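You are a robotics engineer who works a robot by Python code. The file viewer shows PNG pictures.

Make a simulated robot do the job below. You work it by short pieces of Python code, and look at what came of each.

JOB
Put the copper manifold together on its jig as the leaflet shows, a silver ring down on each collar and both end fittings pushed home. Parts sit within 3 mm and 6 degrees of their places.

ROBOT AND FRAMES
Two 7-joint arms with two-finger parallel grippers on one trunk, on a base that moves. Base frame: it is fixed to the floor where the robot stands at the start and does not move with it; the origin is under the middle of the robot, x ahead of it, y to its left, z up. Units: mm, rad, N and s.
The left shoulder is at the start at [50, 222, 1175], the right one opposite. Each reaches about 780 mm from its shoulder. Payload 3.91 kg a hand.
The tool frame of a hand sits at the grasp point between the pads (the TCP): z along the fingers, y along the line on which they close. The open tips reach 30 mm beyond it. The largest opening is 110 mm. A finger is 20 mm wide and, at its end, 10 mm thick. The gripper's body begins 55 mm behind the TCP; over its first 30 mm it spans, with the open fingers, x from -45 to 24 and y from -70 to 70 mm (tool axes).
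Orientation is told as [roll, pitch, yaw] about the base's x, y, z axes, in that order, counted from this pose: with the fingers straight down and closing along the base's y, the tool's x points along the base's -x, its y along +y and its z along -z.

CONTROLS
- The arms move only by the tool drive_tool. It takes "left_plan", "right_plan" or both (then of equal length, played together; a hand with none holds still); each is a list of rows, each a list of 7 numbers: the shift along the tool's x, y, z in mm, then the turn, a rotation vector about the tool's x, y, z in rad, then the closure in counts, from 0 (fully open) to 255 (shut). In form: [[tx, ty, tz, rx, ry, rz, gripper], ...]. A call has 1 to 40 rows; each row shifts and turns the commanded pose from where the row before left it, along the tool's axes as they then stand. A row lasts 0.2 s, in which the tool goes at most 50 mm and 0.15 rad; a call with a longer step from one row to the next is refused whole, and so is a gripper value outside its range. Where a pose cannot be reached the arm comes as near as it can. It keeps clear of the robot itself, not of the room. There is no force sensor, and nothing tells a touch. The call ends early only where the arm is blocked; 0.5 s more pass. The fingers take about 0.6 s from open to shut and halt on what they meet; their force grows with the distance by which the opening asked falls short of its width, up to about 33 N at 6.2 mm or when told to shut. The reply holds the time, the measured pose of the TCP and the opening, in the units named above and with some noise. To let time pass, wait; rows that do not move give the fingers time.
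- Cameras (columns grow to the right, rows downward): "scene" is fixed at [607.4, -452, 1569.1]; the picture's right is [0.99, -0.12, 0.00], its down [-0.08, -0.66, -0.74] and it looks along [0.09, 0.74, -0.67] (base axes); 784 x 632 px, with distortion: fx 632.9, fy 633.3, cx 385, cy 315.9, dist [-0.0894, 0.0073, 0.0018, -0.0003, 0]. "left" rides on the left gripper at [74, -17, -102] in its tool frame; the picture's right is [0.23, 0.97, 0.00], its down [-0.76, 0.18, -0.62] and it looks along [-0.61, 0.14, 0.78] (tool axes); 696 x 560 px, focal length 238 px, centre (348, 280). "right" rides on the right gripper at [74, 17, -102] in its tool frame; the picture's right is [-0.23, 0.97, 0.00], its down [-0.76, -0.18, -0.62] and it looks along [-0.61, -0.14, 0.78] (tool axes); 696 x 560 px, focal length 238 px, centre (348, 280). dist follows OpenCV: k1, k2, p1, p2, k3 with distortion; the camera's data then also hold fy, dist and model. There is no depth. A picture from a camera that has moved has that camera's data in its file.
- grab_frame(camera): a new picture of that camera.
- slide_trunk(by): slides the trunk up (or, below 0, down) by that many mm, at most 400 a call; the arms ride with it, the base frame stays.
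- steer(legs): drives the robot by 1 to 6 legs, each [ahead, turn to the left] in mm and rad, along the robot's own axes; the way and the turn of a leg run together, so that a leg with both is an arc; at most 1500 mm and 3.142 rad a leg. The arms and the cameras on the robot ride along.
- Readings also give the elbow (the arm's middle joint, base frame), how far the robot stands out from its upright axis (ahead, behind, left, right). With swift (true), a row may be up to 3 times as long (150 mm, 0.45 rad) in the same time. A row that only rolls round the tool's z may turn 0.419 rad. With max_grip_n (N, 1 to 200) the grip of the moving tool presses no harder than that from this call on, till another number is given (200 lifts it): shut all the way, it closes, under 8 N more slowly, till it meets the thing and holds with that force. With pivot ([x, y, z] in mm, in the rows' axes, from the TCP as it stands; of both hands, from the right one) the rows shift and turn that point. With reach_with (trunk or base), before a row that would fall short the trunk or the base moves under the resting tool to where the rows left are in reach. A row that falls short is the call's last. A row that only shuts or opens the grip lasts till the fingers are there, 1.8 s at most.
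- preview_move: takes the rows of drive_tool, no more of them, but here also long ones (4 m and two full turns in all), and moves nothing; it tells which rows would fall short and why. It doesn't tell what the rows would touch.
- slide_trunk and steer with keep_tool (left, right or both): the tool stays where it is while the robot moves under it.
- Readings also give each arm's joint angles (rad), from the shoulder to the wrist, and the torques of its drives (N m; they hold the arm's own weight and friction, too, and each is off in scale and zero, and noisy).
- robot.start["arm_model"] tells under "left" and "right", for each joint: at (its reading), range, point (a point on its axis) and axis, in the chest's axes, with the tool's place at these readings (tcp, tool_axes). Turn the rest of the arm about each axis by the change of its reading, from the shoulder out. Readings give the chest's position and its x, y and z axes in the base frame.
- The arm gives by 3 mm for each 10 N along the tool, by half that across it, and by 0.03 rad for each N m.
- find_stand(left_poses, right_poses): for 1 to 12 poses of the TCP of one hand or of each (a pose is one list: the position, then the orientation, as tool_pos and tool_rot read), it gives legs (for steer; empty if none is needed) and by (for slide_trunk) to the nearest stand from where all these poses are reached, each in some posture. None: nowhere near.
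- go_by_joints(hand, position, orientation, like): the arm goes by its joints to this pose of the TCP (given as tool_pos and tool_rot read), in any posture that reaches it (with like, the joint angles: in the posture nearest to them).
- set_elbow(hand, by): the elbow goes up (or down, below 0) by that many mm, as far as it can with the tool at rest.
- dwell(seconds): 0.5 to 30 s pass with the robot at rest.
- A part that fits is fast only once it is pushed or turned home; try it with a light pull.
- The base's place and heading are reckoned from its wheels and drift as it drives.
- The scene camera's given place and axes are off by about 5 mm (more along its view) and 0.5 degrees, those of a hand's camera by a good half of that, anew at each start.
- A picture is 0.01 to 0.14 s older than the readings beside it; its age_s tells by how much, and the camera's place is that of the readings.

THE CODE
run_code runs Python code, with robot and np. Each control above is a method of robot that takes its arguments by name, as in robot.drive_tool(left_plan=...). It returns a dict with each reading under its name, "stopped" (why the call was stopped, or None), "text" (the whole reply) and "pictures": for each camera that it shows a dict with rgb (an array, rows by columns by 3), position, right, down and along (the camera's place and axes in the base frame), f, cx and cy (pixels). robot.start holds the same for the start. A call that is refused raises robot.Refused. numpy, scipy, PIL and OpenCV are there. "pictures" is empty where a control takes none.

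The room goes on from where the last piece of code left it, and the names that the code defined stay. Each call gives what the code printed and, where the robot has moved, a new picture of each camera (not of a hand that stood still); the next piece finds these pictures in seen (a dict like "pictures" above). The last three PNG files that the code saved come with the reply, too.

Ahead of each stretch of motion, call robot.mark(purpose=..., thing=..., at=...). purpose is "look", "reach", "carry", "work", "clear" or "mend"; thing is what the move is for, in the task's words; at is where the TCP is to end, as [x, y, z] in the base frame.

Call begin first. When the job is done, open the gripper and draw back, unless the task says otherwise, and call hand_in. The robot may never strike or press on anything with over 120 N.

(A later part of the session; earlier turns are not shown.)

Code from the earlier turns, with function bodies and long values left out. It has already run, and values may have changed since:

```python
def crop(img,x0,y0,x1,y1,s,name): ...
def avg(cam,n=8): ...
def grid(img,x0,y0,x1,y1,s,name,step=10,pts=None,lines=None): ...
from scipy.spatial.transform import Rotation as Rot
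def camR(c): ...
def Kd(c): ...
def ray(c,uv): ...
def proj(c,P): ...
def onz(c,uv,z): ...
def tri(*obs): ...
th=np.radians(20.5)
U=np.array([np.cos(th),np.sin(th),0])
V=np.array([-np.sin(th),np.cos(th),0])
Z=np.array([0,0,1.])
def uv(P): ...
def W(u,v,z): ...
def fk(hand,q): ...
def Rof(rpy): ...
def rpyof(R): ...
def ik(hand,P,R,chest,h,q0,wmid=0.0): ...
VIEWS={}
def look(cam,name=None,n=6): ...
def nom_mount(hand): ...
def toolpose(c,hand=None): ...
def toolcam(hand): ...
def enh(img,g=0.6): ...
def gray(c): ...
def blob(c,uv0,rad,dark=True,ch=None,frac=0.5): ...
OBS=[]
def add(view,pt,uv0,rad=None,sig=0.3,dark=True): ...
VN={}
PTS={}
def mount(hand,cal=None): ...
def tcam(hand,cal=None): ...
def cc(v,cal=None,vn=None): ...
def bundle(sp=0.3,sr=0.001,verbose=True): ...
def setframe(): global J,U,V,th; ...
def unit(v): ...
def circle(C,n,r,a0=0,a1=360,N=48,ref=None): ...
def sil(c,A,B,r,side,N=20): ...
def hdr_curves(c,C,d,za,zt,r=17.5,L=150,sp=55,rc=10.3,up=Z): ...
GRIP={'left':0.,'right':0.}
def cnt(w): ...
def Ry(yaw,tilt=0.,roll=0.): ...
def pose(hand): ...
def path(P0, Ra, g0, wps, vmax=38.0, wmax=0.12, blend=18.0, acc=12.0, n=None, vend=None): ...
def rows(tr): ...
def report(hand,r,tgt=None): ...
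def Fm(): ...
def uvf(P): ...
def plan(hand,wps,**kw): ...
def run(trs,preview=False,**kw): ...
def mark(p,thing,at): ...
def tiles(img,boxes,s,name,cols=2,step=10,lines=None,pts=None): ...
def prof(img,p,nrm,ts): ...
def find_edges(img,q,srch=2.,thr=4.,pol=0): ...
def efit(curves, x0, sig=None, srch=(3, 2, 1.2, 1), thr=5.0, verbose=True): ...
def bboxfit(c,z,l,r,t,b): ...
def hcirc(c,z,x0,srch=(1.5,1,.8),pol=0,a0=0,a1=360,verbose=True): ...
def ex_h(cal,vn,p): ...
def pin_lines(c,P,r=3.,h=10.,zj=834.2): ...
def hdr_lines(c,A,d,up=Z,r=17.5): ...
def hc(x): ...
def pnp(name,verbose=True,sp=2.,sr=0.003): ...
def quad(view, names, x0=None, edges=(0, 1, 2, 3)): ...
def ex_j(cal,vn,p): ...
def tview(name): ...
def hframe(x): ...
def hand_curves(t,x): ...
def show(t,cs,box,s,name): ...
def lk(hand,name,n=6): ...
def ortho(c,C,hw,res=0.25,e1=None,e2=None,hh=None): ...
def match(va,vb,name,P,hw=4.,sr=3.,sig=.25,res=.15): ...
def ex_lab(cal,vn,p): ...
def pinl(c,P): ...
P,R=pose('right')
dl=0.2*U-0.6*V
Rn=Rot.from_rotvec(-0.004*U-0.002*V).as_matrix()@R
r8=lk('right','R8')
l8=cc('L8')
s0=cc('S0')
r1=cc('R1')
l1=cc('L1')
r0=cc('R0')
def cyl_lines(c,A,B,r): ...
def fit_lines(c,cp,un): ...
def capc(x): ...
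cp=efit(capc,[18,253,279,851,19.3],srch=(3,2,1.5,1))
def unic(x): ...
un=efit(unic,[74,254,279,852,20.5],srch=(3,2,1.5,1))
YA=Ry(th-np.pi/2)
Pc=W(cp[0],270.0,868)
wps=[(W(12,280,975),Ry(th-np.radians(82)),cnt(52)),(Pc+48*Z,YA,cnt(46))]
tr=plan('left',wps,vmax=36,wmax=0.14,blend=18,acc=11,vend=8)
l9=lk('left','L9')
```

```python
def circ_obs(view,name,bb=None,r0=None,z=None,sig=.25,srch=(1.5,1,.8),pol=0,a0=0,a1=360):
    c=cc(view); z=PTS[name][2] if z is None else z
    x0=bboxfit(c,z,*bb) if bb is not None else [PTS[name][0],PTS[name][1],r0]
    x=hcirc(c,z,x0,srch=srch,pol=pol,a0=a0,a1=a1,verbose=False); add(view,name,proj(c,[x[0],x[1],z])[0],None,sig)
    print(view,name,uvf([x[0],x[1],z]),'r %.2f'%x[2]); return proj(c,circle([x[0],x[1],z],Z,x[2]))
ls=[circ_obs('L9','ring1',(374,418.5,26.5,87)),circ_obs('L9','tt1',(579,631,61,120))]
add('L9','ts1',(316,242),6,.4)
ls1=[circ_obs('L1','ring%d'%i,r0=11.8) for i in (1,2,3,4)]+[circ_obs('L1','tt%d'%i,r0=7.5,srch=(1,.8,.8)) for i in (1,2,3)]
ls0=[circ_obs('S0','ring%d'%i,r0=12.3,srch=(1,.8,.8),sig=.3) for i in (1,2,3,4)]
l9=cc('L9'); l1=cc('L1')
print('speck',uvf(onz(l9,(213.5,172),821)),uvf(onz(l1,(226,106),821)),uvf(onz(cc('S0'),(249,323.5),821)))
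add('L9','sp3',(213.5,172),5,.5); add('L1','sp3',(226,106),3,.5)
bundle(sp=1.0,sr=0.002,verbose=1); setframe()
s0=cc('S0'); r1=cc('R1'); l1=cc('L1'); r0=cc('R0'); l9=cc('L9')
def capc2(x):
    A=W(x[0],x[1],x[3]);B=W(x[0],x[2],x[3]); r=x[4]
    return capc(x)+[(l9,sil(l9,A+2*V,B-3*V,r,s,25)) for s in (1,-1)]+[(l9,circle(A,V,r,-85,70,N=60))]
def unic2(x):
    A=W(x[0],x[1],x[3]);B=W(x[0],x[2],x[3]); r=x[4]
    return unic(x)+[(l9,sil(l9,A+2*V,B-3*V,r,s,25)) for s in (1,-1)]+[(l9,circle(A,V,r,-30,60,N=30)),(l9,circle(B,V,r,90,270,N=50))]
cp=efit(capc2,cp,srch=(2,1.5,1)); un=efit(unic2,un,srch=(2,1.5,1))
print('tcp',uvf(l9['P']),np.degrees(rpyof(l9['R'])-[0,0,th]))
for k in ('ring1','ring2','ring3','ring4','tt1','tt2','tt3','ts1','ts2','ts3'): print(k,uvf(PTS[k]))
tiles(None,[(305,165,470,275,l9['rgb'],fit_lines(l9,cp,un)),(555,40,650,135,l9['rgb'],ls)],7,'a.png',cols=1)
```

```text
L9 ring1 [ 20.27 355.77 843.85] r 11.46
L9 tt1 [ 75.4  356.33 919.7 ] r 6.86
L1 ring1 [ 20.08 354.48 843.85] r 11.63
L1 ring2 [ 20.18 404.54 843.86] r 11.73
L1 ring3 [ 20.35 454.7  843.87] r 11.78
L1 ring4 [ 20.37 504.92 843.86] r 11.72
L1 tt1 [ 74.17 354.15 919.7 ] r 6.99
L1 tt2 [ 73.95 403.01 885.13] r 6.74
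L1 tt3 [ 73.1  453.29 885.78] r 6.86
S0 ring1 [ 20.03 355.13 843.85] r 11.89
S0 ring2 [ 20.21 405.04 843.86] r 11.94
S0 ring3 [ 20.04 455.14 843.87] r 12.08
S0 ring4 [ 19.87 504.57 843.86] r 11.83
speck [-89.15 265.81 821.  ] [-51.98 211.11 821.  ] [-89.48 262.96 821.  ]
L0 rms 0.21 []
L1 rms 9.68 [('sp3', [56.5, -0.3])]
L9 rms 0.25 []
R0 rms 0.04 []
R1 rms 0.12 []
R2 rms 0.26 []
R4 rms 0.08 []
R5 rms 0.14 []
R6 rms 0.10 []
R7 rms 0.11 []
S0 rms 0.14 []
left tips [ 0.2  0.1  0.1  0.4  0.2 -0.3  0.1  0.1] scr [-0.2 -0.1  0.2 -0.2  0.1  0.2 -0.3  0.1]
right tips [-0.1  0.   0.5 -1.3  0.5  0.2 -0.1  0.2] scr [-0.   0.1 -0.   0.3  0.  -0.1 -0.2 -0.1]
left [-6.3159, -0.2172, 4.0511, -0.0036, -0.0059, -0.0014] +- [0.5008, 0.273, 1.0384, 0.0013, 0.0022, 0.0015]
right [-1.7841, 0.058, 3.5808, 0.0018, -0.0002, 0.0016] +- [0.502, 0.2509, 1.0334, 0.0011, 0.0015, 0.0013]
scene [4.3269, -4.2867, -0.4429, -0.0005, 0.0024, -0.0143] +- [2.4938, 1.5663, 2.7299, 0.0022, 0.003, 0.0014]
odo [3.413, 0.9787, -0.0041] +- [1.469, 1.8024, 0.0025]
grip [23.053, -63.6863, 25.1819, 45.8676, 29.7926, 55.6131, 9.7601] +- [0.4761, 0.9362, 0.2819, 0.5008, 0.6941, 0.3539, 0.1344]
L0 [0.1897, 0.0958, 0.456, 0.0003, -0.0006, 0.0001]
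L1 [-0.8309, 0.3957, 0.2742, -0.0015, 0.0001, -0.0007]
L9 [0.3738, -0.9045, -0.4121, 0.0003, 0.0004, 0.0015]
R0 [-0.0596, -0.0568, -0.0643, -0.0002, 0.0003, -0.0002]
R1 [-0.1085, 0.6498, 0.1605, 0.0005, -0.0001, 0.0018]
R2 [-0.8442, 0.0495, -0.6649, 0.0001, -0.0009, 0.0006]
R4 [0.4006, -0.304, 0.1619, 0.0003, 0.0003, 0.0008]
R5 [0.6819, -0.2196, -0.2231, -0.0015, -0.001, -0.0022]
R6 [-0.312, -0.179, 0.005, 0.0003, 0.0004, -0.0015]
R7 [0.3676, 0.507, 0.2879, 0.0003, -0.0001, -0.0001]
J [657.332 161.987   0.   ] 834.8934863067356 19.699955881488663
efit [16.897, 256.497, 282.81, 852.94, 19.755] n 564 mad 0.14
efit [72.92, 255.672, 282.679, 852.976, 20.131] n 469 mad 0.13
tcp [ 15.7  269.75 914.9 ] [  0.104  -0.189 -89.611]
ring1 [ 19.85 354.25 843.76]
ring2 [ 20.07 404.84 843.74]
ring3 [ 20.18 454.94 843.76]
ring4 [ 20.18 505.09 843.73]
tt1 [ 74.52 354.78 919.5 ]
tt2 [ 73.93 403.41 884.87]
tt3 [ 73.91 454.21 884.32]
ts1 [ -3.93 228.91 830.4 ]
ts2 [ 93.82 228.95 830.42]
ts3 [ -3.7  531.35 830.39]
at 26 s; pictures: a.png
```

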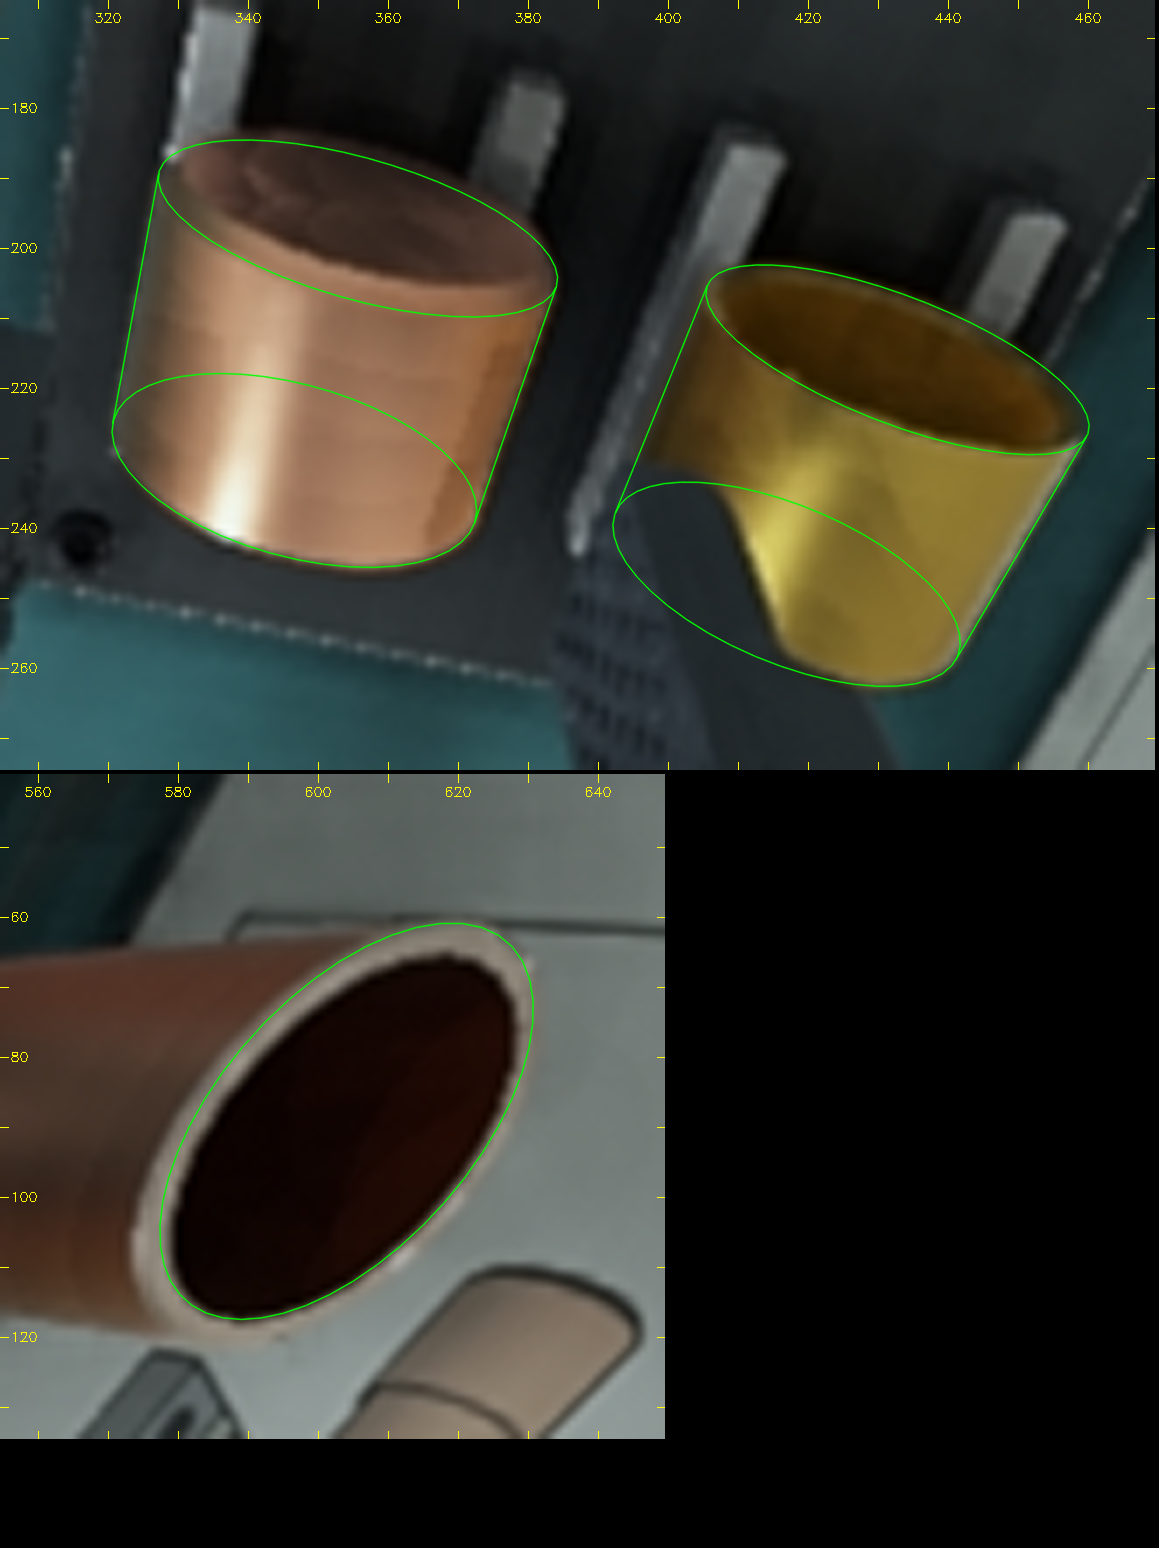

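```python
OBS[:]=[o for o in OBS if not(o[1]=='sp3' and o[0]=='L1')]; add('S0','sp3',(249,323.5),2.5,.5); PTS['sp3']=onz(l9,(213.5,172),821)
circ_obs('L9','tt1',(579,629,65,117.3),srch=(1,.8))
for n,p in dict(tt1=(336.3,268.8),tt2=(375,258.3),tt3=(411.4,263.5)).items(): add('L1',n,p,None,.45)
bundle(sp=1.0,sr=0.002,verbose=1); setframe()
s0=cc('S0'); r1=cc('R1'); l1=cc('L1'); r0=cc('R0'); l9=cc('L9')
cp=efit(capc2,cp,srch=(2,1.5,1)); un=efit(unic2,un,srch=(2,1.5,1))
print('tcp',uvf(l9['P']),np.degrees(rpyof(l9['R'])-[0,0,th]))
CMD={}
def gov(hand,view,wps,**kw):
    c=cc(view); return path(c['P'],c['R'],GRIP[hand],wps,**kw)
YA=Ry(th-np.pi/2)
Pc=W(cp[0],cp[1]+14.5,cp[3]+14.5)
tr=gov('left','L9',[(Pc+30*Z,YA),(Pc,YA)],vmax=16,acc=7,blend=5)
tr+=[(Pc,YA,255)]
mark('reach','cap (end fitting)',Pc)
r=run({'left':tr})
l10=lk('left','L10')
grid(l10['rgb'],230,130,520,340,4,'a.png',lines=fit_lines(l10,cp,un));
```

```text
L9 tt1 [ 74.95 354.33 919.5 ] r 6.34
L0 rms 0.13 []
L1 rms 0.10 []
L9 rms 0.10 []
R0 rms 0.03 []
R1 rms 0.12 []
R2 rms 0.25 []
R4 rms 0.08 []
R5 rms 0.14 []
R6 rms 0.10 []
R7 rms 0.11 []
S0 rms 0.10 []
left tips [ 0.2  0.1  0.1  0.4  0.2 -0.3  0.1  0.1] scr [-0.2 -0.   0.2 -0.2  0.1  0.1 -0.3  0. ]
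right tips [-0.   0.1  0.5 -1.2  0.5  0.2 -0.1  0.2] scr [-0.   0.1 -0.   0.3  0.  -0.1 -0.1 -0.1]
left [-6.17, -0.2629, 3.9815, -0.0038, -0.0066, -0.0013] +- [0.5051, 0.2738, 1.0349, 0.0013, 0.0022, 0.0014]
right [-1.6554, 0.1078, 3.4965, 0.0019, -0.0005, 0.0017] +- [0.5045, 0.2523, 1.0304, 0.0011, 0.0015, 0.0013]
scene [4.3166, -4.2908, 0.2473, -0.0009, 0.0026, -0.0145] +- [2.483, 1.5598, 2.6817, 0.0021, 0.003, 0.0014]
odo [3.3172, 0.9953, -0.0042] +- [1.4624, 1.7959, 0.0025]
grip [23.0777, -63.7179, 25.2355, 45.9634, 29.8017, 55.6675, 9.7735] +- [0.4752, 0.933, 0.2828, 0.5021, 0.693, 0.3541, 0.1348]
L0 [0.1706, 0.0787, 0.3241, 0.0002, -0.0004, 0.0001]
L1 [-0.7606, 0.0504, 0.1286, -0.0011, 0.0005, -0.0002]
L9 [0.1342, -0.5772, -0.1048, -0.0004, -0.0002, 0.0005]
R0 [-0.044, -0.039, -0.0896, -0.0002, 0.0003, -0.0003]
R1 [-0.102, 0.6516, 0.2006, 0.0005, -0.0001, 0.0018]
R2 [-0.7074, -0.0389, -0.6469, 0.0001, -0.0008, 0.0006]
R4 [0.3893, -0.2477, 0.1483, 0.0003, 0.0003, 0.0009]
R5 [0.7301, -0.195, -0.245, -0.0015, -0.0009, -0.0022]
R6 [-0.2668, -0.1563, -0.0155, 0.0002, 0.0005, -0.0015]
R7 [0.3568, 0.5656, 0.2712, 0.0002, -0.0001, -0.0001]
J [657.326 161.98    0.   ] 834.9672378681386 19.693871181998823
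efit [16.842, 256.541, 282.884, 852.859, 19.816] n 568 mad 0.15
efit [72.963, 255.667, 282.777, 852.937, 20.215] n 470 mad 0.13
tcp [ 15.56 270.15 915.2 ] [  0.124  -0.236 -89.663]
7 rows; stopped: None clock 28.1
left uvz [ 18.82 271.71 868.76] rpy-th [ -0.24   0.37 -90.21] w 39.7 elbow [-213.3  445.5 1064.9] q [ 0.44  1.15 -0.66  2.    1.16 -1.58 -0.86] err(uvz) [1.97 0.67 1.4 ] rot [ 0.37  0.24 -0.21] tq [10.67, 4.24, 4.23, 2.09, -0.07, -0.03, 0.03]
at 28 s; pictures: scene, left, a.png
```

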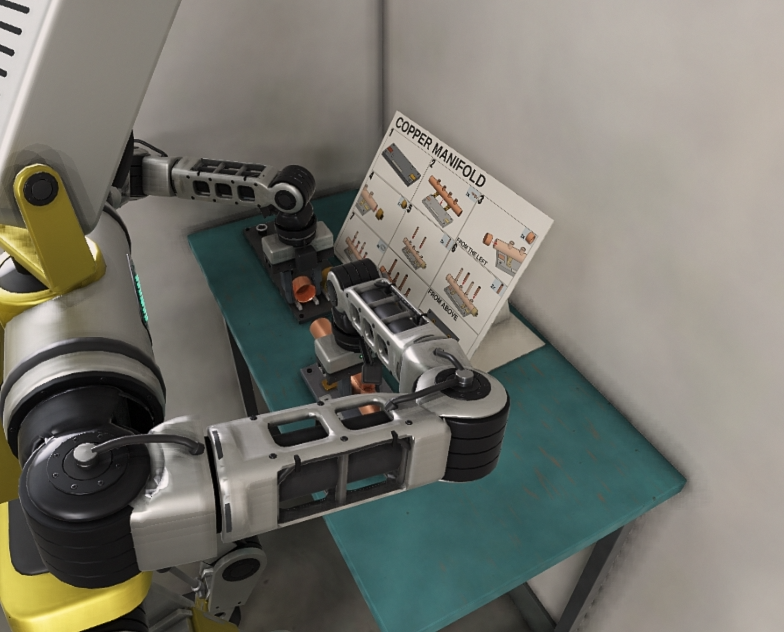

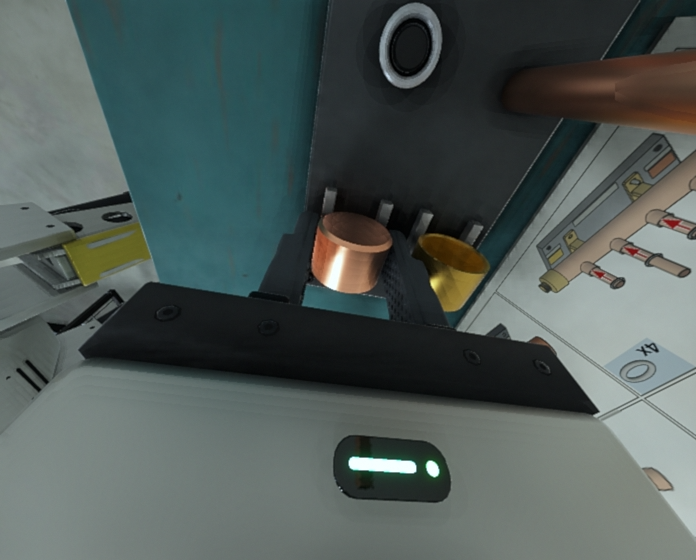

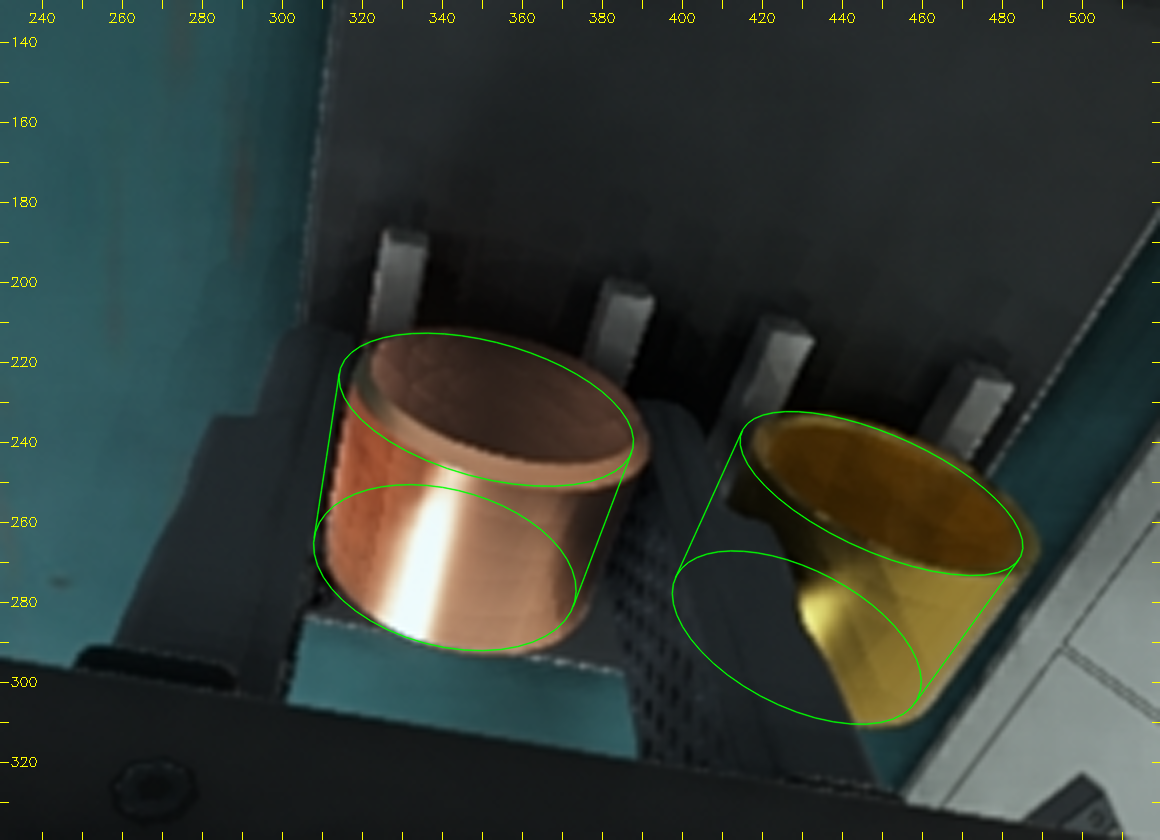

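```python
circ_obs('L10','ring1',(378.5,442,2,89))
add('L10','sp3',(179,197.5),5,.5)
pnp('L10'); l10=cc('L10'); print(uvf(l10['P']),np.degrees(rpyof(l10['R'])-[0,0,th]))
tiles(None,[(320,155,400,200,enh(l9['rgb'])),(315,175,405,225,enh(l10['rgb']))],12,'a.png',cols=1,step=5)
tiles(None,[(280,270,330,315,look('scene','S10',6)['rgb']),(280,270,330,315,s0['rgb'])],12,'b.png',step=5)
```

```text
L10 ring1 [ 21.78 355.69 843.84] r 11.52
L10 pnp [-1.2467, -1.4294, -1.2498, -0.0001, -0.0003, 0.0011] res [-0.1 -0.   0.1  0.1]
[ 17.16 270.78 867.51] [ -0.225   0.356 -90.151]
at 28 s; pictures: a.png, b.png
```

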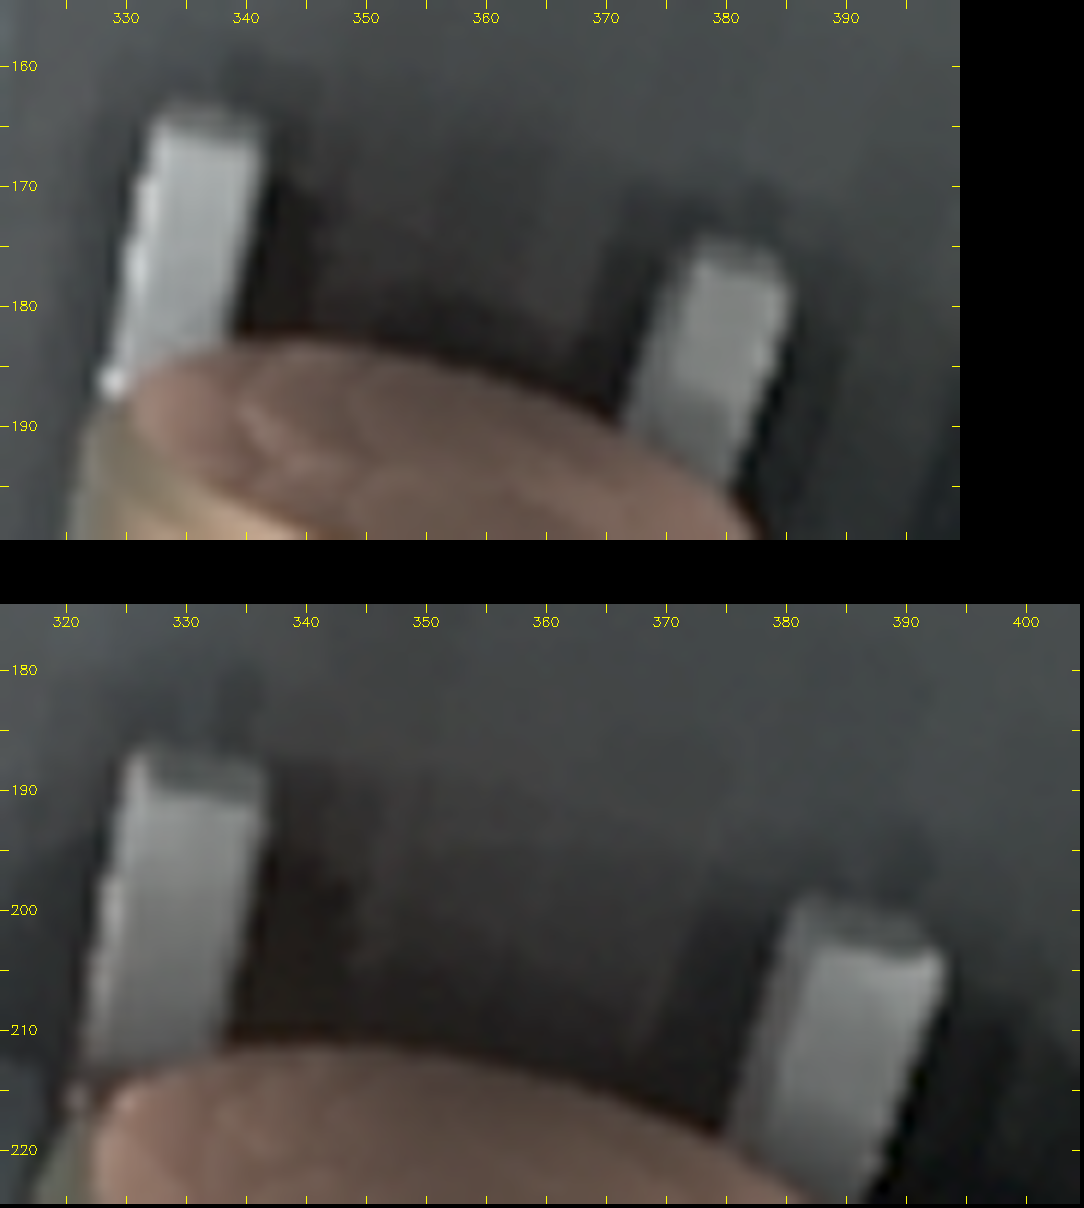

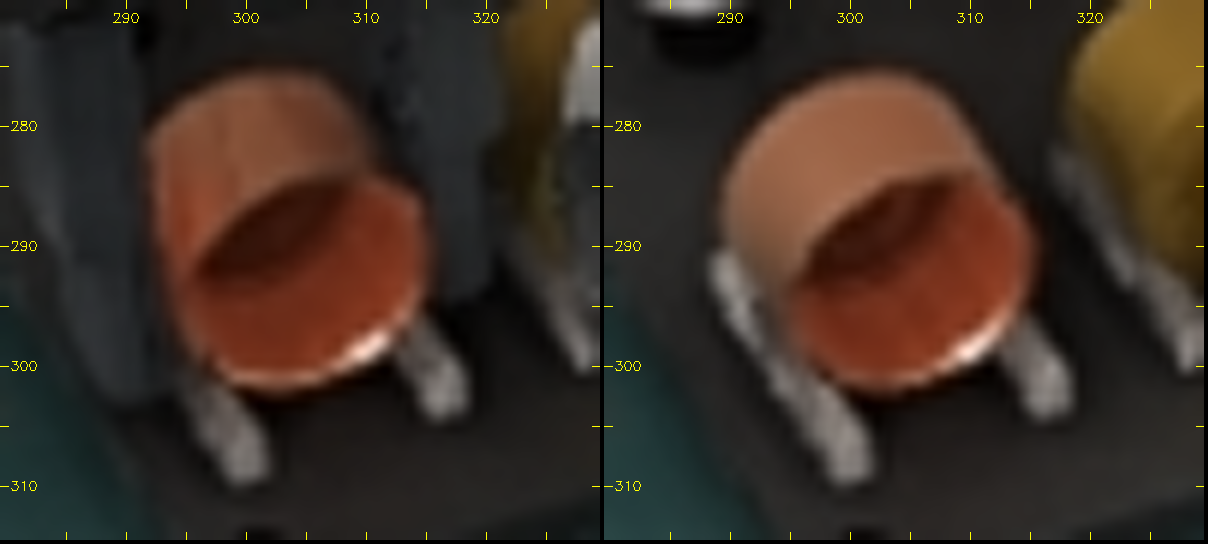

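```python
print(uvf(tri((l9,(332.2,165.2)),(l10,(325,188.8)),(l1,(299.4,170.8)))[0]),uvf(tri((l9,(385.4,178.6)),(l10,(393.4,204.4)),(l1,(297.5,202.5)))[0]))
for z in (835,837,839,841):
    print(z,[uvf(onz(c,p,z))[:2].tolist() for c,p in ((l9,(332.2,165.2)),(l10,(325,188.8)),(l9,(385.4,178.6)),(l10,(393.4,204.4)),(l9,(341.3,167)),(l9,(376.8,176.5)))])
```

```text
[ -2.58 294.94 836.8 ] [ 35.51 295.43 839.3 ]
835 [[-2.54, 293.89], [-2.43, 294.22], [36.27, 294.05], [36.5, 294.42], [3.84, 294.23], [29.83, 293.98]]
837 [[-2.54, 294.38], [-2.39, 294.88], [35.83, 294.54], [35.95, 295.08], [3.77, 294.72], [29.46, 294.47]]
839 [[-2.54, 294.88], [-2.35, 295.55], [35.4, 295.03], [35.4, 295.74], [3.7, 295.21], [29.1, 294.96]]
841 [[-2.54, 295.37], [-2.31, 296.21], [34.96, 295.52], [34.85, 296.4], [3.63, 295.7], [28.74, 295.46]]
at 28 s; pictures: none, as the robot has not moved
```

```python
EST={}
def blendpose(a,b,k,kr=None):
    kr=k if kr is None else kr
    return a[0]+k*(b[0]-a[0]), Rot.from_rotvec(kr*Rot.from_matrix(b[1]@a[1].T).as_rotvec()).as_matrix()@a[1]
EST['left']=(l10['P'].copy(),Rot.from_rotvec(np.radians(0.21*U+0.12*V-0.2*Z)).as_matrix()@YA)
EST['right']=(W(0,-0.5,873.6),Ry(th+np.pi/2))
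def pl(hand,wps,**kw): return path(EST[hand][0],EST[hand][1],GRIP[hand],wps,**kw)
def go(trs,k=0.25,**kw):
    global r
    r=run(trs,**kw)
    for h,t in trs.items():
        m=pose(h); tg=(t[-1][0],t[-1][1])
        EST[h]=blendpose(tg,m,k) if r['stopped'] is None and np.linalg.norm(m[0]-tg[0])<6 else m
    return r
def lk(hand,name,n=6):
    v=look(hand,name,n); v['rep']=toolpose(v); v['rd']=(np.array(r[hand+'_tool_pos']),Rof(r[hand+'_tool_rot']))
    v['_tp']=(EST[hand][0].copy(),EST[hand][1].copy()); return cc(name)
VIEWS['L10']['_tp']=EST['left']; pnp('L10',sp=.7,sr=.002)
# header on the jig, from the left picture taken after seating
VN['L8']=VN['L1']; VIEWS['L8']['_tp']=VIEWS['L1']['_tp']; l8=cc('L8'); s8=cc('S8')
def hend(x):
    A=W(x[0],x[1],x[2])
    return [(l8,sil(l8,A-90*V,A-2*V,17.5,s,40)) for s in (1,-1)]+[(l8,circle(A,V,17.5,N=60))]+[(s8,circle(A,V,17.5,-100,20))]
xe=efit(hend,[0,150,869.5],srch=(2,1.5,1))
show(l8,hend(xe),(0,90,190,200),6,'a.png')
ZA=PTS['yel1'][2]+35.0; print('axis z',ZA)
Pi=W(0,150+14.5+6,ZA+14.6)
P,R=EST['left']
tr=pl('left',[(P+22*Z,YA),(Pi+40*V+3*Z,YA),(Pi,YA)],vmax=22,acc=8,blend=8,vend=5)
mark('carry','cap (end fitting)',Pi)
go({'left':tr})
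l11=lk('left','L11'); look('scene','S11',6)
grid(l11['rgb'],230,0,620,340,3,'b.png',lines=cyl_lines(l11,W(0,110,ZA),W(0,150,ZA),17.5),pts=proj(l11,[PTS[k] for k in ('ts1','ts2','sp2','sp3')]));
```

```text
L10 pnp [-0.0948, 0.0451, 0.1045, -0.0, 0.0001, 0.0003] res [-0.  -0.1  0.   0.2]
efit [-0.112, 150.441, 868.972] n 172 mad 0.13
axis z 869.3015928709312
9 rows; stopped: None clock 30.3
left uvz [ -0.52 169.69 883.91] rpy-th [  0.17   0.11 -90.18] w 39.7 elbow [-169.2  400.  1018.1] q [ 0.57  0.9  -0.77  2.15  1.05 -1.8  -0.57] err(uvz) [-0.52 -0.81  0.01] rot [ 0.11 -0.17 -0.18] tq [11.16, 2.25, 3.62, 2.42, -0.12, 0.03, -0.02]
at 30 s; pictures: scene, left, a.png, b.png
```

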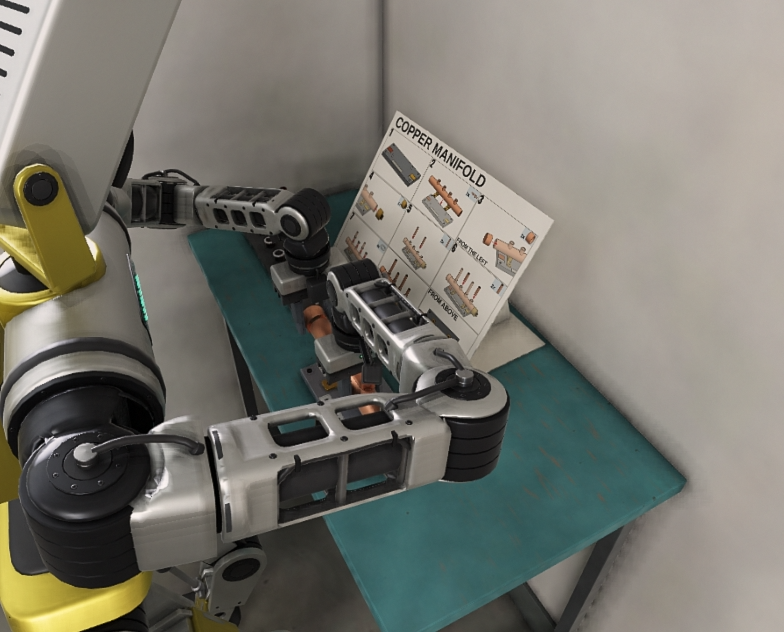

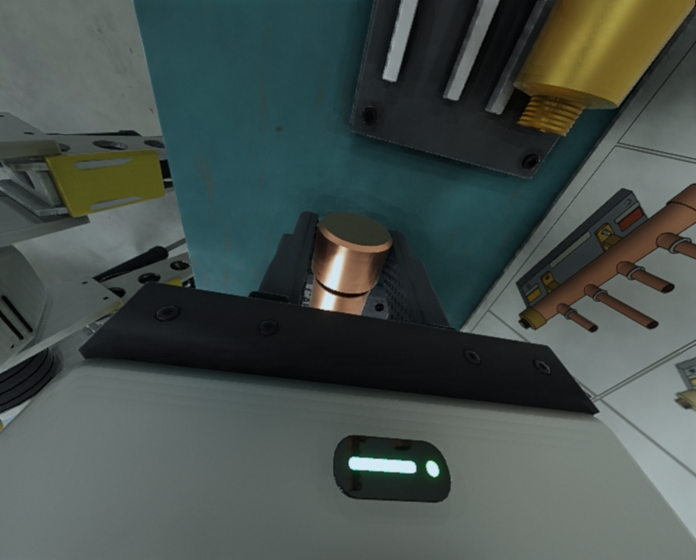

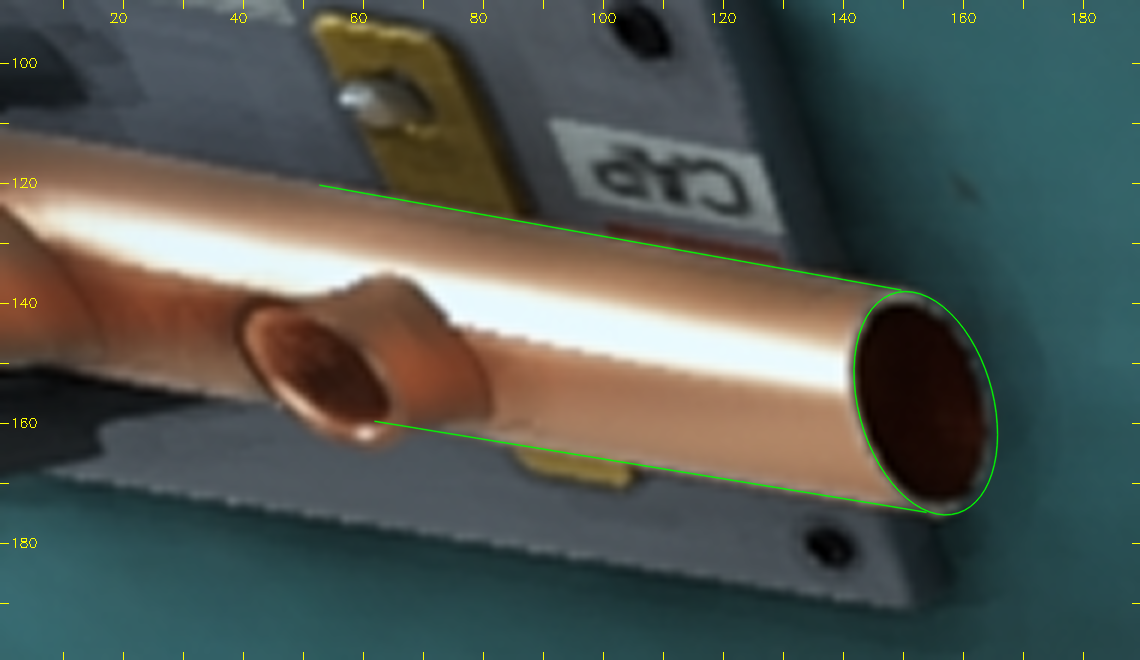

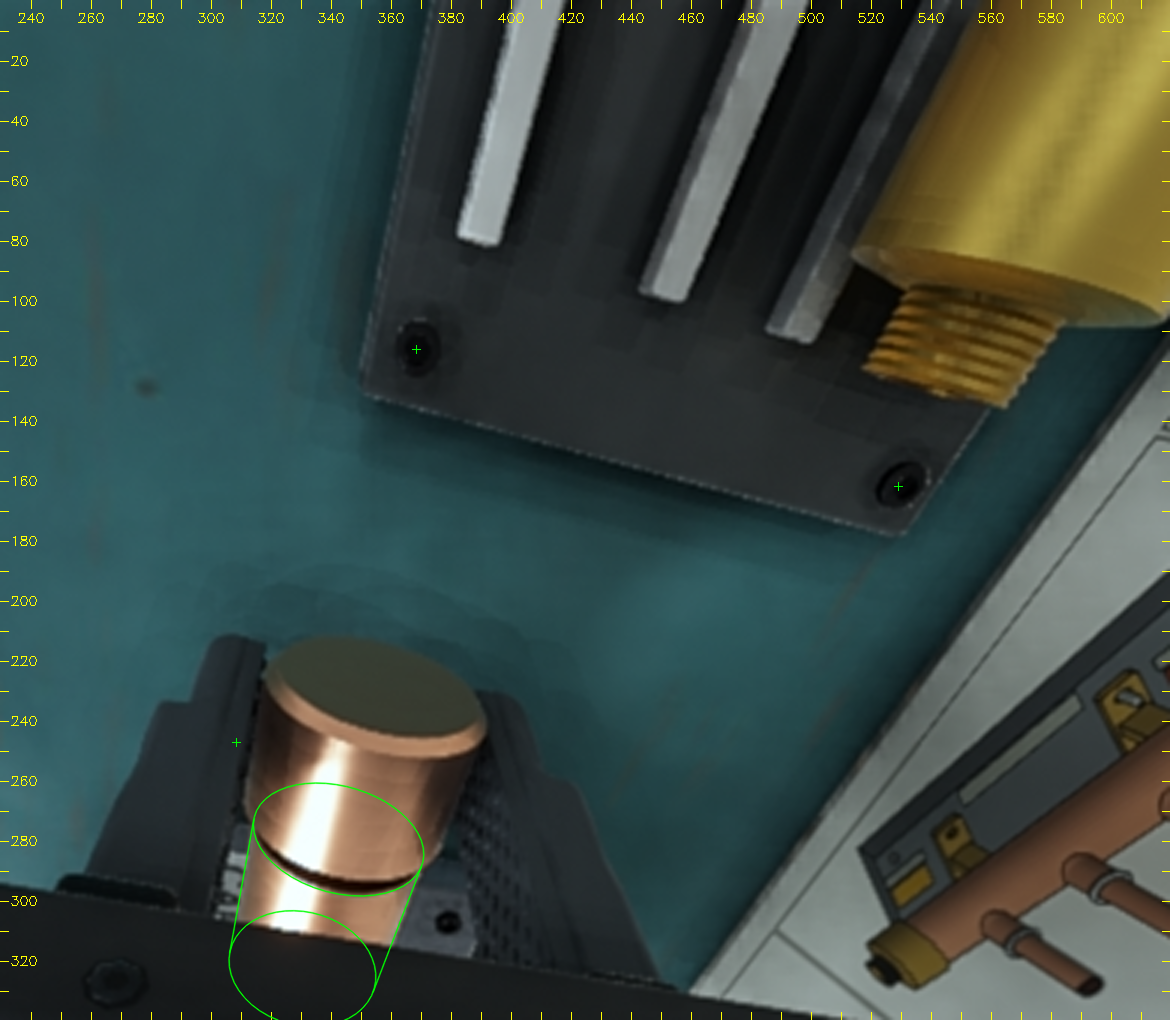

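```python
add('L11','ts1',(369,115.5),11,.4); add('L11','ts2',(530,161),10,.4); add('L11','js2',(379,307),6,.3); add('L11','sp4',(278.7,128.7),6,.5); add('L1','sp4',(226,106),3,.5)
for v in ('L9','L10','L1'): pass
bundle(sp=0.8,sr=0.002,verbose=1); setframe(); l11=cc('L11'); t11=tview('L11')
def fit_hand_curves(t,x,sgn=1):
    # x: mouth x, y, z, pitch, yaw, length, r   (axis along tool x)
    d=unit([1,x[4],x[3]]); M=np.array(x[:3]); B=M+x[5]*d; up=np.array([0,0,-1.])
    return [(t,circle(M,d,x[6],-60,55,N=50,ref=up)),(t,circle(B,d,x[6],-75,85,N=60,ref=up)),(t,circle(B+x[7]*d,d,x[6]-x[8],0,360,N=90,ref=up))]+[(t,sil(t,M+2*d,B-2*d,x[6],s,20)) for s in (1,-1)]
xc=efit(lambda x:fit_hand_curves(t11,x),[-14.5,0,14.6,0,0,26,19.8,1.5,1.5],sig=[1,1,1,.01,.005,1,.3,1,1],srch=(2.5,1.5,1))
def pend(x):
    A=W(x[0],x[1],x[2]); return [(l11,circle(A,V,17.5,-55,50,N=50))]+[(l11,sil(l11,A-20*V,A-4*V,17.5,s,14)) for s in (1,-1)]
xe=efit(pend,[0,150.2,PTS['yel1'][2]+35],sig=[1,.3,1],srch=(2,1.5,1))
M=l11['P']+l11['R']@xc[:3]; print('tcp',uvf(l11['P']),'mouth',uvf(M),'axis',Fm()@l11['R']@unit([1,xc[4],xc[3]]),'pipe',xe, 'ZA',PTS['yel1'][2]+35)
grid(l11['rgb'],295,200,410,325,9,'a.png',step=5,lines=[proj(c[0],c[1]) for c in fit_hand_curves(t11,xc)+pend(xe)]);
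grid(VIEWS['S11']['rgb'],290,290,350,350,12,'b.png',step=5);
```

```text
L0 rms 0.13 []
L1 rms 0.11 []
L10 rms 0.02 []
L11 rms 0.12 []
L9 rms 0.09 []
R0 rms 0.05 []
R1 rms 0.13 []
R2 rms 0.25 []
R4 rms 0.08 []
R5 rms 0.14 []
R6 rms 0.10 []
R7 rms 0.11 []
S0 rms 0.10 []
left tips [ 0.2  0.2  0.1  0.4  0.2 -0.3  0.1  0. ] scr [-0.2 -0.   0.2 -0.2  0.1  0.1 -0.3  0. ]
right tips [-0.   0.1  0.5 -1.2  0.5  0.2 -0.   0.2] scr [-0.   0.1 -0.   0.3  0.  -0.1 -0.1 -0.1]
left [-6.1906, -0.2484, 3.981, -0.0038, -0.0065, -0.0011] +- [0.4241, 0.2546, 0.9294, 0.0013, 0.002, 0.0013]
right [-1.6749, 0.1061, 3.5044, 0.002, -0.0004, 0.0017] +- [0.4183, 0.2328, 0.9259, 0.001, 0.0015, 0.0012]
scene [4.1817, -4.1173, 0.4264, -0.0012, 0.0024, -0.0147] +- [2.3796, 1.4033, 2.5436, 0.0021, 0.0029, 0.0012]
odo [3.5261, 0.8094, -0.0038] +- [1.2943, 1.6616, 0.0024]
grip [23.0718, -63.7171, 25.229, 45.9521, 29.8031, 55.6622, 9.7725] +- [0.4541, 0.8741, 0.2612, 0.4627, 0.6924, 0.2908, 0.1303]
L0 [0.1348, 0.0863, 0.2491, 0.0003, -0.0005, 0.0001]
L1 [-0.6489, 0.1325, 0.1388, -0.0013, 0.0006, -0.0001]
L10 [-0.0282, 0.1093, 0.0196, 0.0, -0.0, 0.0002]
L11 [-0.248, -0.287, 0.249, 0.0003, -0.0002, -0.0006]
L9 [0.2092, -0.5029, -0.1997, -0.0004, -0.0002, 0.0004]
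R0 [-0.0492, -0.0656, -0.0982, -0.0002, 0.0004, -0.0002]
R1 [-0.1144, 0.6271, 0.1288, 0.0007, -0.0004, 0.0018]
R2 [-0.6599, -0.0188, -0.5549, 0.0001, -0.0007, 0.0005]
R4 [0.4302, -0.2421, 0.1008, 0.0003, 0.0003, 0.0009]
R5 [0.7651, -0.1815, -0.255, -0.0015, -0.001, -0.0022]
R6 [-0.2292, -0.1381, -0.0323, 0.0002, 0.0005, -0.0015]
R7 [0.3986, 0.5649, 0.2235, 0.0003, -0.0002, -0.0]
J [657.387 161.982   0.   ] 834.9368734237528 19.69414622395288
efit [-14.474, 0.0, 14.465, 0.011, -0.003, 26.116, 19.856, 2.184, 2.078] n 243 mad 0.13
efit [-0.281, 151.032, 870.228] n 80 mad 0.13
tcp [ -0.52 170.13 884.15] mouth [ -0.52 155.66 869.68] axis [-0.002  1.    -0.01 ] pipe [ -0.281 151.032 870.228] ZA 869.272675972829
at 30 s; pictures: a.png, b.png
```

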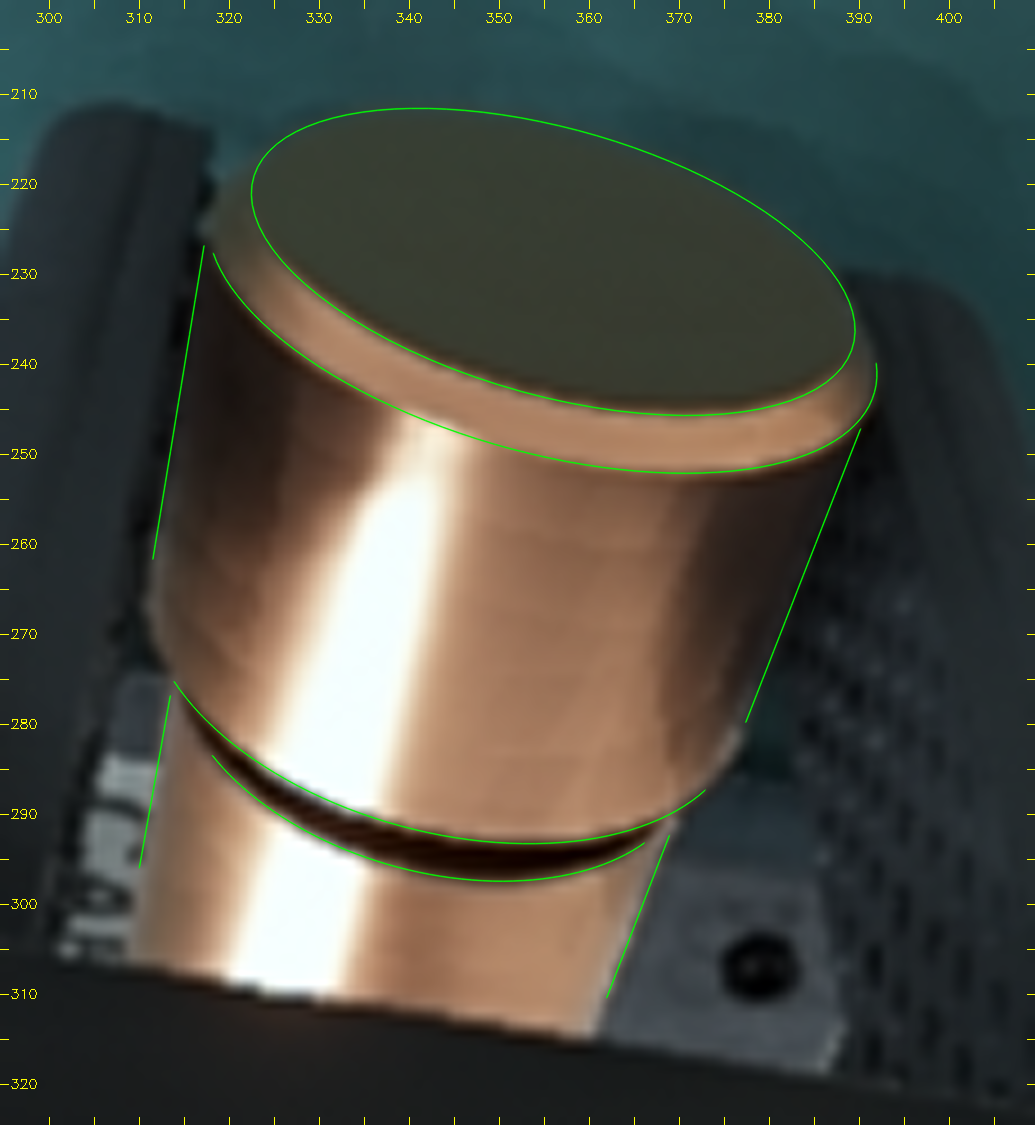

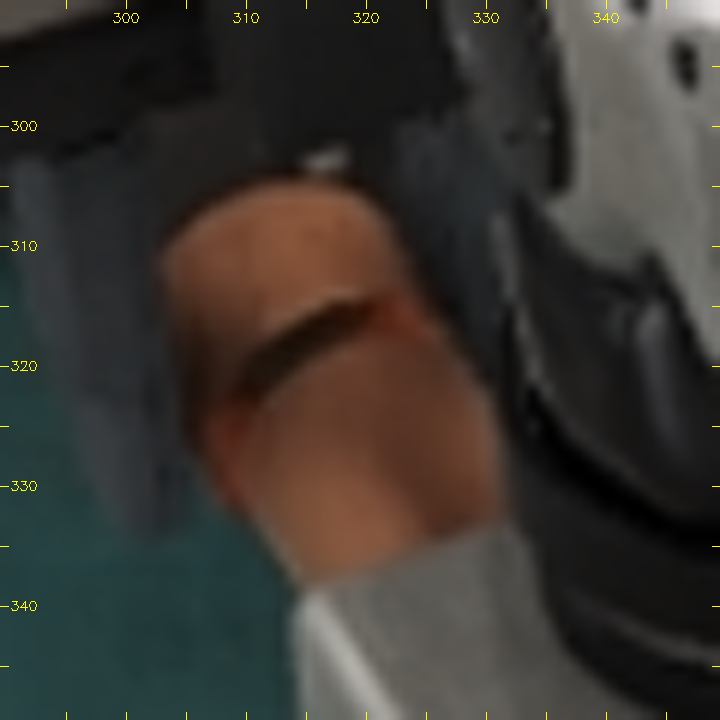

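```python
EST['left']=(l11['P'].copy(),l11['R'].copy()); P,R=EST['left']
Rn=Rot.from_rotvec(0.004*U).as_matrix()@YA
P1=W(-0.15,166.5,883.75)
mark('work','cap (end fitting)',W(0,139,883.7))
tr=pl('left',[(P1,Rn),(P1-7.5*V,Rn)],vmax=4,acc=2.5,blend=0)
go({'left':tr})
l12=lk('left','L12'); t12=tview('L12')
xc2=efit(lambda x:fit_hand_curves(t12,x),xc,sig=[1,1,1,.01,.005,.01,.01,.01,.01],srch=(2.5,1.5,1))
def addp(view,name,rad,sig=.4):
    q=proj(cc(view),PTS[name])[0]; p=blob(VIEWS[view],q,rad); OBS[:]=[o for o in OBS if not(o[0]==view and o[1]==name)]; OBS.append((view,name,p,sig))
addp('L12','ts1',12);addp('L12','ts2',11);addp('L12','js2',7);addp('L12','sp4',7,.5); pnp('L12',sp=1.5,sr=.004); l12=cc('L12')
print('tcp',uvf(l12['P']),np.degrees(rpyof(l12['R'])-[0,0,th]))
grid(l12['rgb'],295,200,410,325,7,'a.png',step=5,lines=[proj(c[0],c[1]) for c in fit_hand_curves(t12,xc2)]);
```

```text
5 rows; stopped: None clock 31.6
left uvz [  0.57 159.86 883.9 ] rpy-th [  0.21   0.13 -90.23] w 39.7 elbow [-157.   396.2 1019.8] q [ 0.63  0.89 -0.84  2.14  1.07 -1.78 -0.52] err(uvz) [0.72 0.86 0.15] rot [-0.1  -0.21 -0.23] tq [11.13, 2.0, 3.56, 2.71, -0.18, 0.07, 0.07]
efit [-14.598, 0.037, 14.782, 0.009, -0.003, 26.113, 19.86, 2.182, 2.078] n 230 mad 0.13
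L12 pnp [0.4209, 0.7899, 0.6329, 0.0003, -0.0011, 0.0007] res [-0.2  0.3  0.1 -0.2 -0.   0.2  0.2 -0.4]
tcp [  0.69 159.82 884.42] [  0.119   0.2   -90.019]
at 32 s; pictures: scene, left, a.png
```

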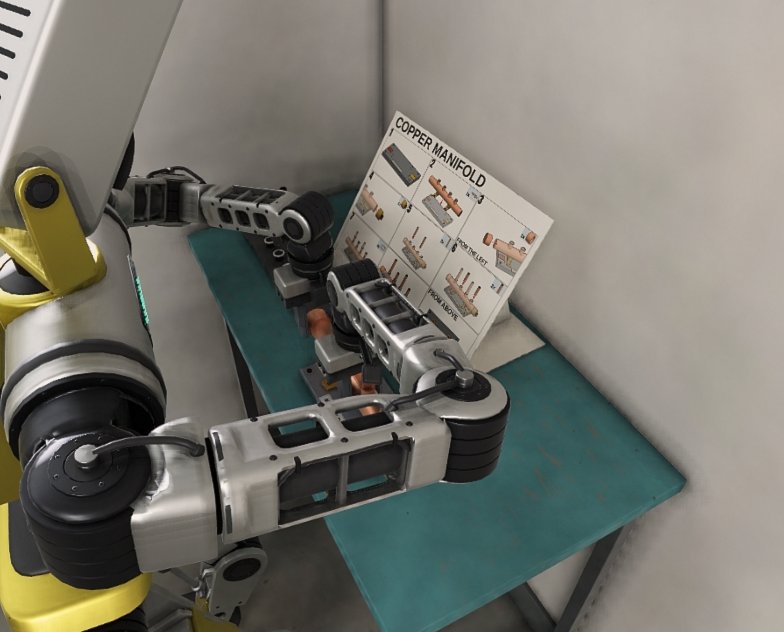

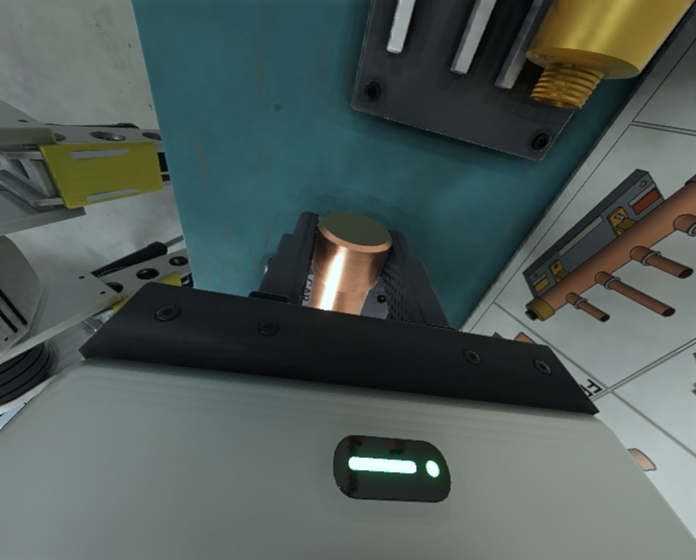

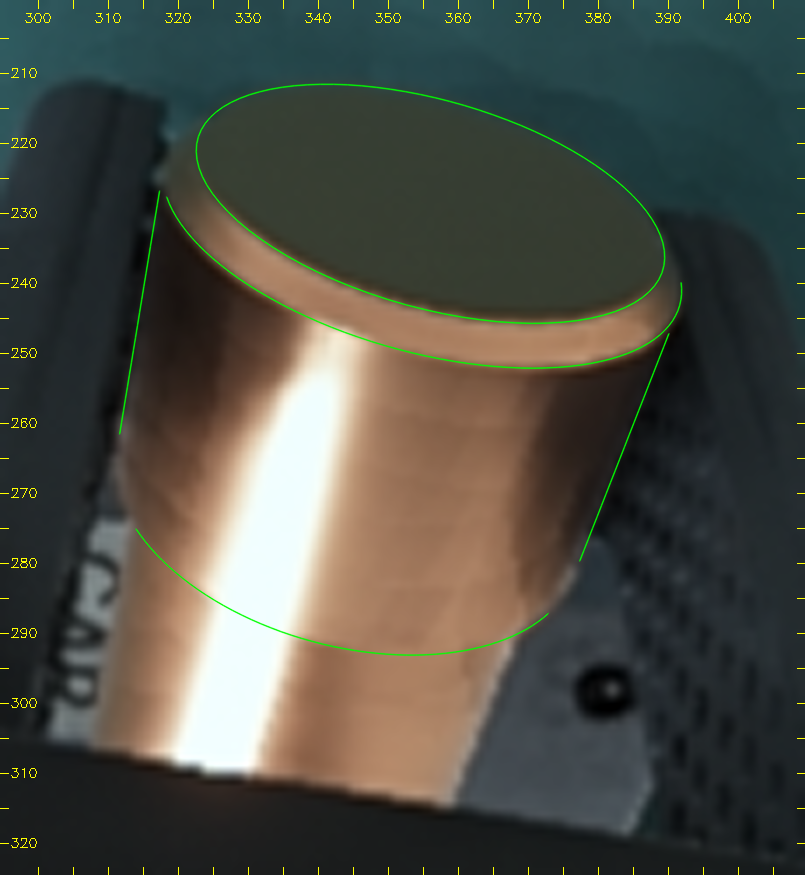

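```python
EST['left']=(l12['P'].copy(),EST['left'][1]); P,R=EST['left']
tr=pl('left',[(P-5*V-0.5*U-0.4*Z,R),(P-24*V-0.5*U-0.4*Z,R)],vmax=5,acc=2.5,blend=0)
mark('work','cap (end fitting)',tr[-1][0])
go({'left':tr},k=0)
l13=lk('left','L13'); t13=tview('L13')
def back_curves(t,x): return fit_hand_curves(t,x)[1:3]
def capin(t): return efit(lambda x:back_curves(t,x),xc,sig=[3,.3,.3,.003,.002,.01,.01,.01,.01],srch=(5,2.5,1.5,1))
xc3=capin(t13)
VN['L13']=np.r_[2*V,0,0,0]
addp('L13','ts1',13);addp('L13','ts2',12);addp('L13','sp4',8,.5); pnp('L13',sp=3,sr=.01); l13=cc('L13')
print('cmd',uvf(tr[-1][0]),'tcp',uvf(l13['P']),np.degrees(rpyof(l13['R'])-[0,0,th]),'mouth',uvf(l13['P']+l13['R']@xc3[:3]))
look('right','R13'); print(blob(VIEWS['R8'],(374,127),11),blob(VIEWS['R13'],(374,127),11),blob(VIEWS['R8'],(195.5,57.5),15),blob(VIEWS['R13'],(195.5,57.5),15))
grid(l13['rgb'],295,200,410,325,7,'a.png',step=5,lines=[proj(c[0],c[1]) for c in fit_hand_curves(t13,xc3)]);
```

```text
7 rows; stopped: None clock 33.4
left uvz [ -0.34 137.47 883.66] rpy-th [  0.2    0.39 -90.26] w 39.7 elbow [-139.7  386.5 1022.2] q [ 0.7   0.84 -0.94  2.13  1.06 -1.79 -0.45] err(uvz) [-0.53  1.65 -0.36] rot [ 0.18 -0.14 -0.2 ] tq [13.05, -0.25, 3.39, 2.86, 0.31, 0.97, 0.03]
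efit [-14.438, -0.037, 14.426, 0.01, -0.002, 26.116, 19.856, 2.184, 2.078] n 153 mad 0.12
L13 pnp [-0.7318, 1.2411, -2.3679, 0.0039, 0.0061, 0.0022] res [ 0.1  1.9  0.2 -0.8 -0.4 -1.7]
cmd [  0.19 135.82 884.02] tcp [ -0.08 137.23 881.65] [ -0.199   0.532 -89.935] mouth [ -0.15 122.93 867.09]
[374.768 127.215] [374.745 127.207] [196.162  57.772] [198.099  60.216]
at 33 s; pictures: scene, left, a.png
```

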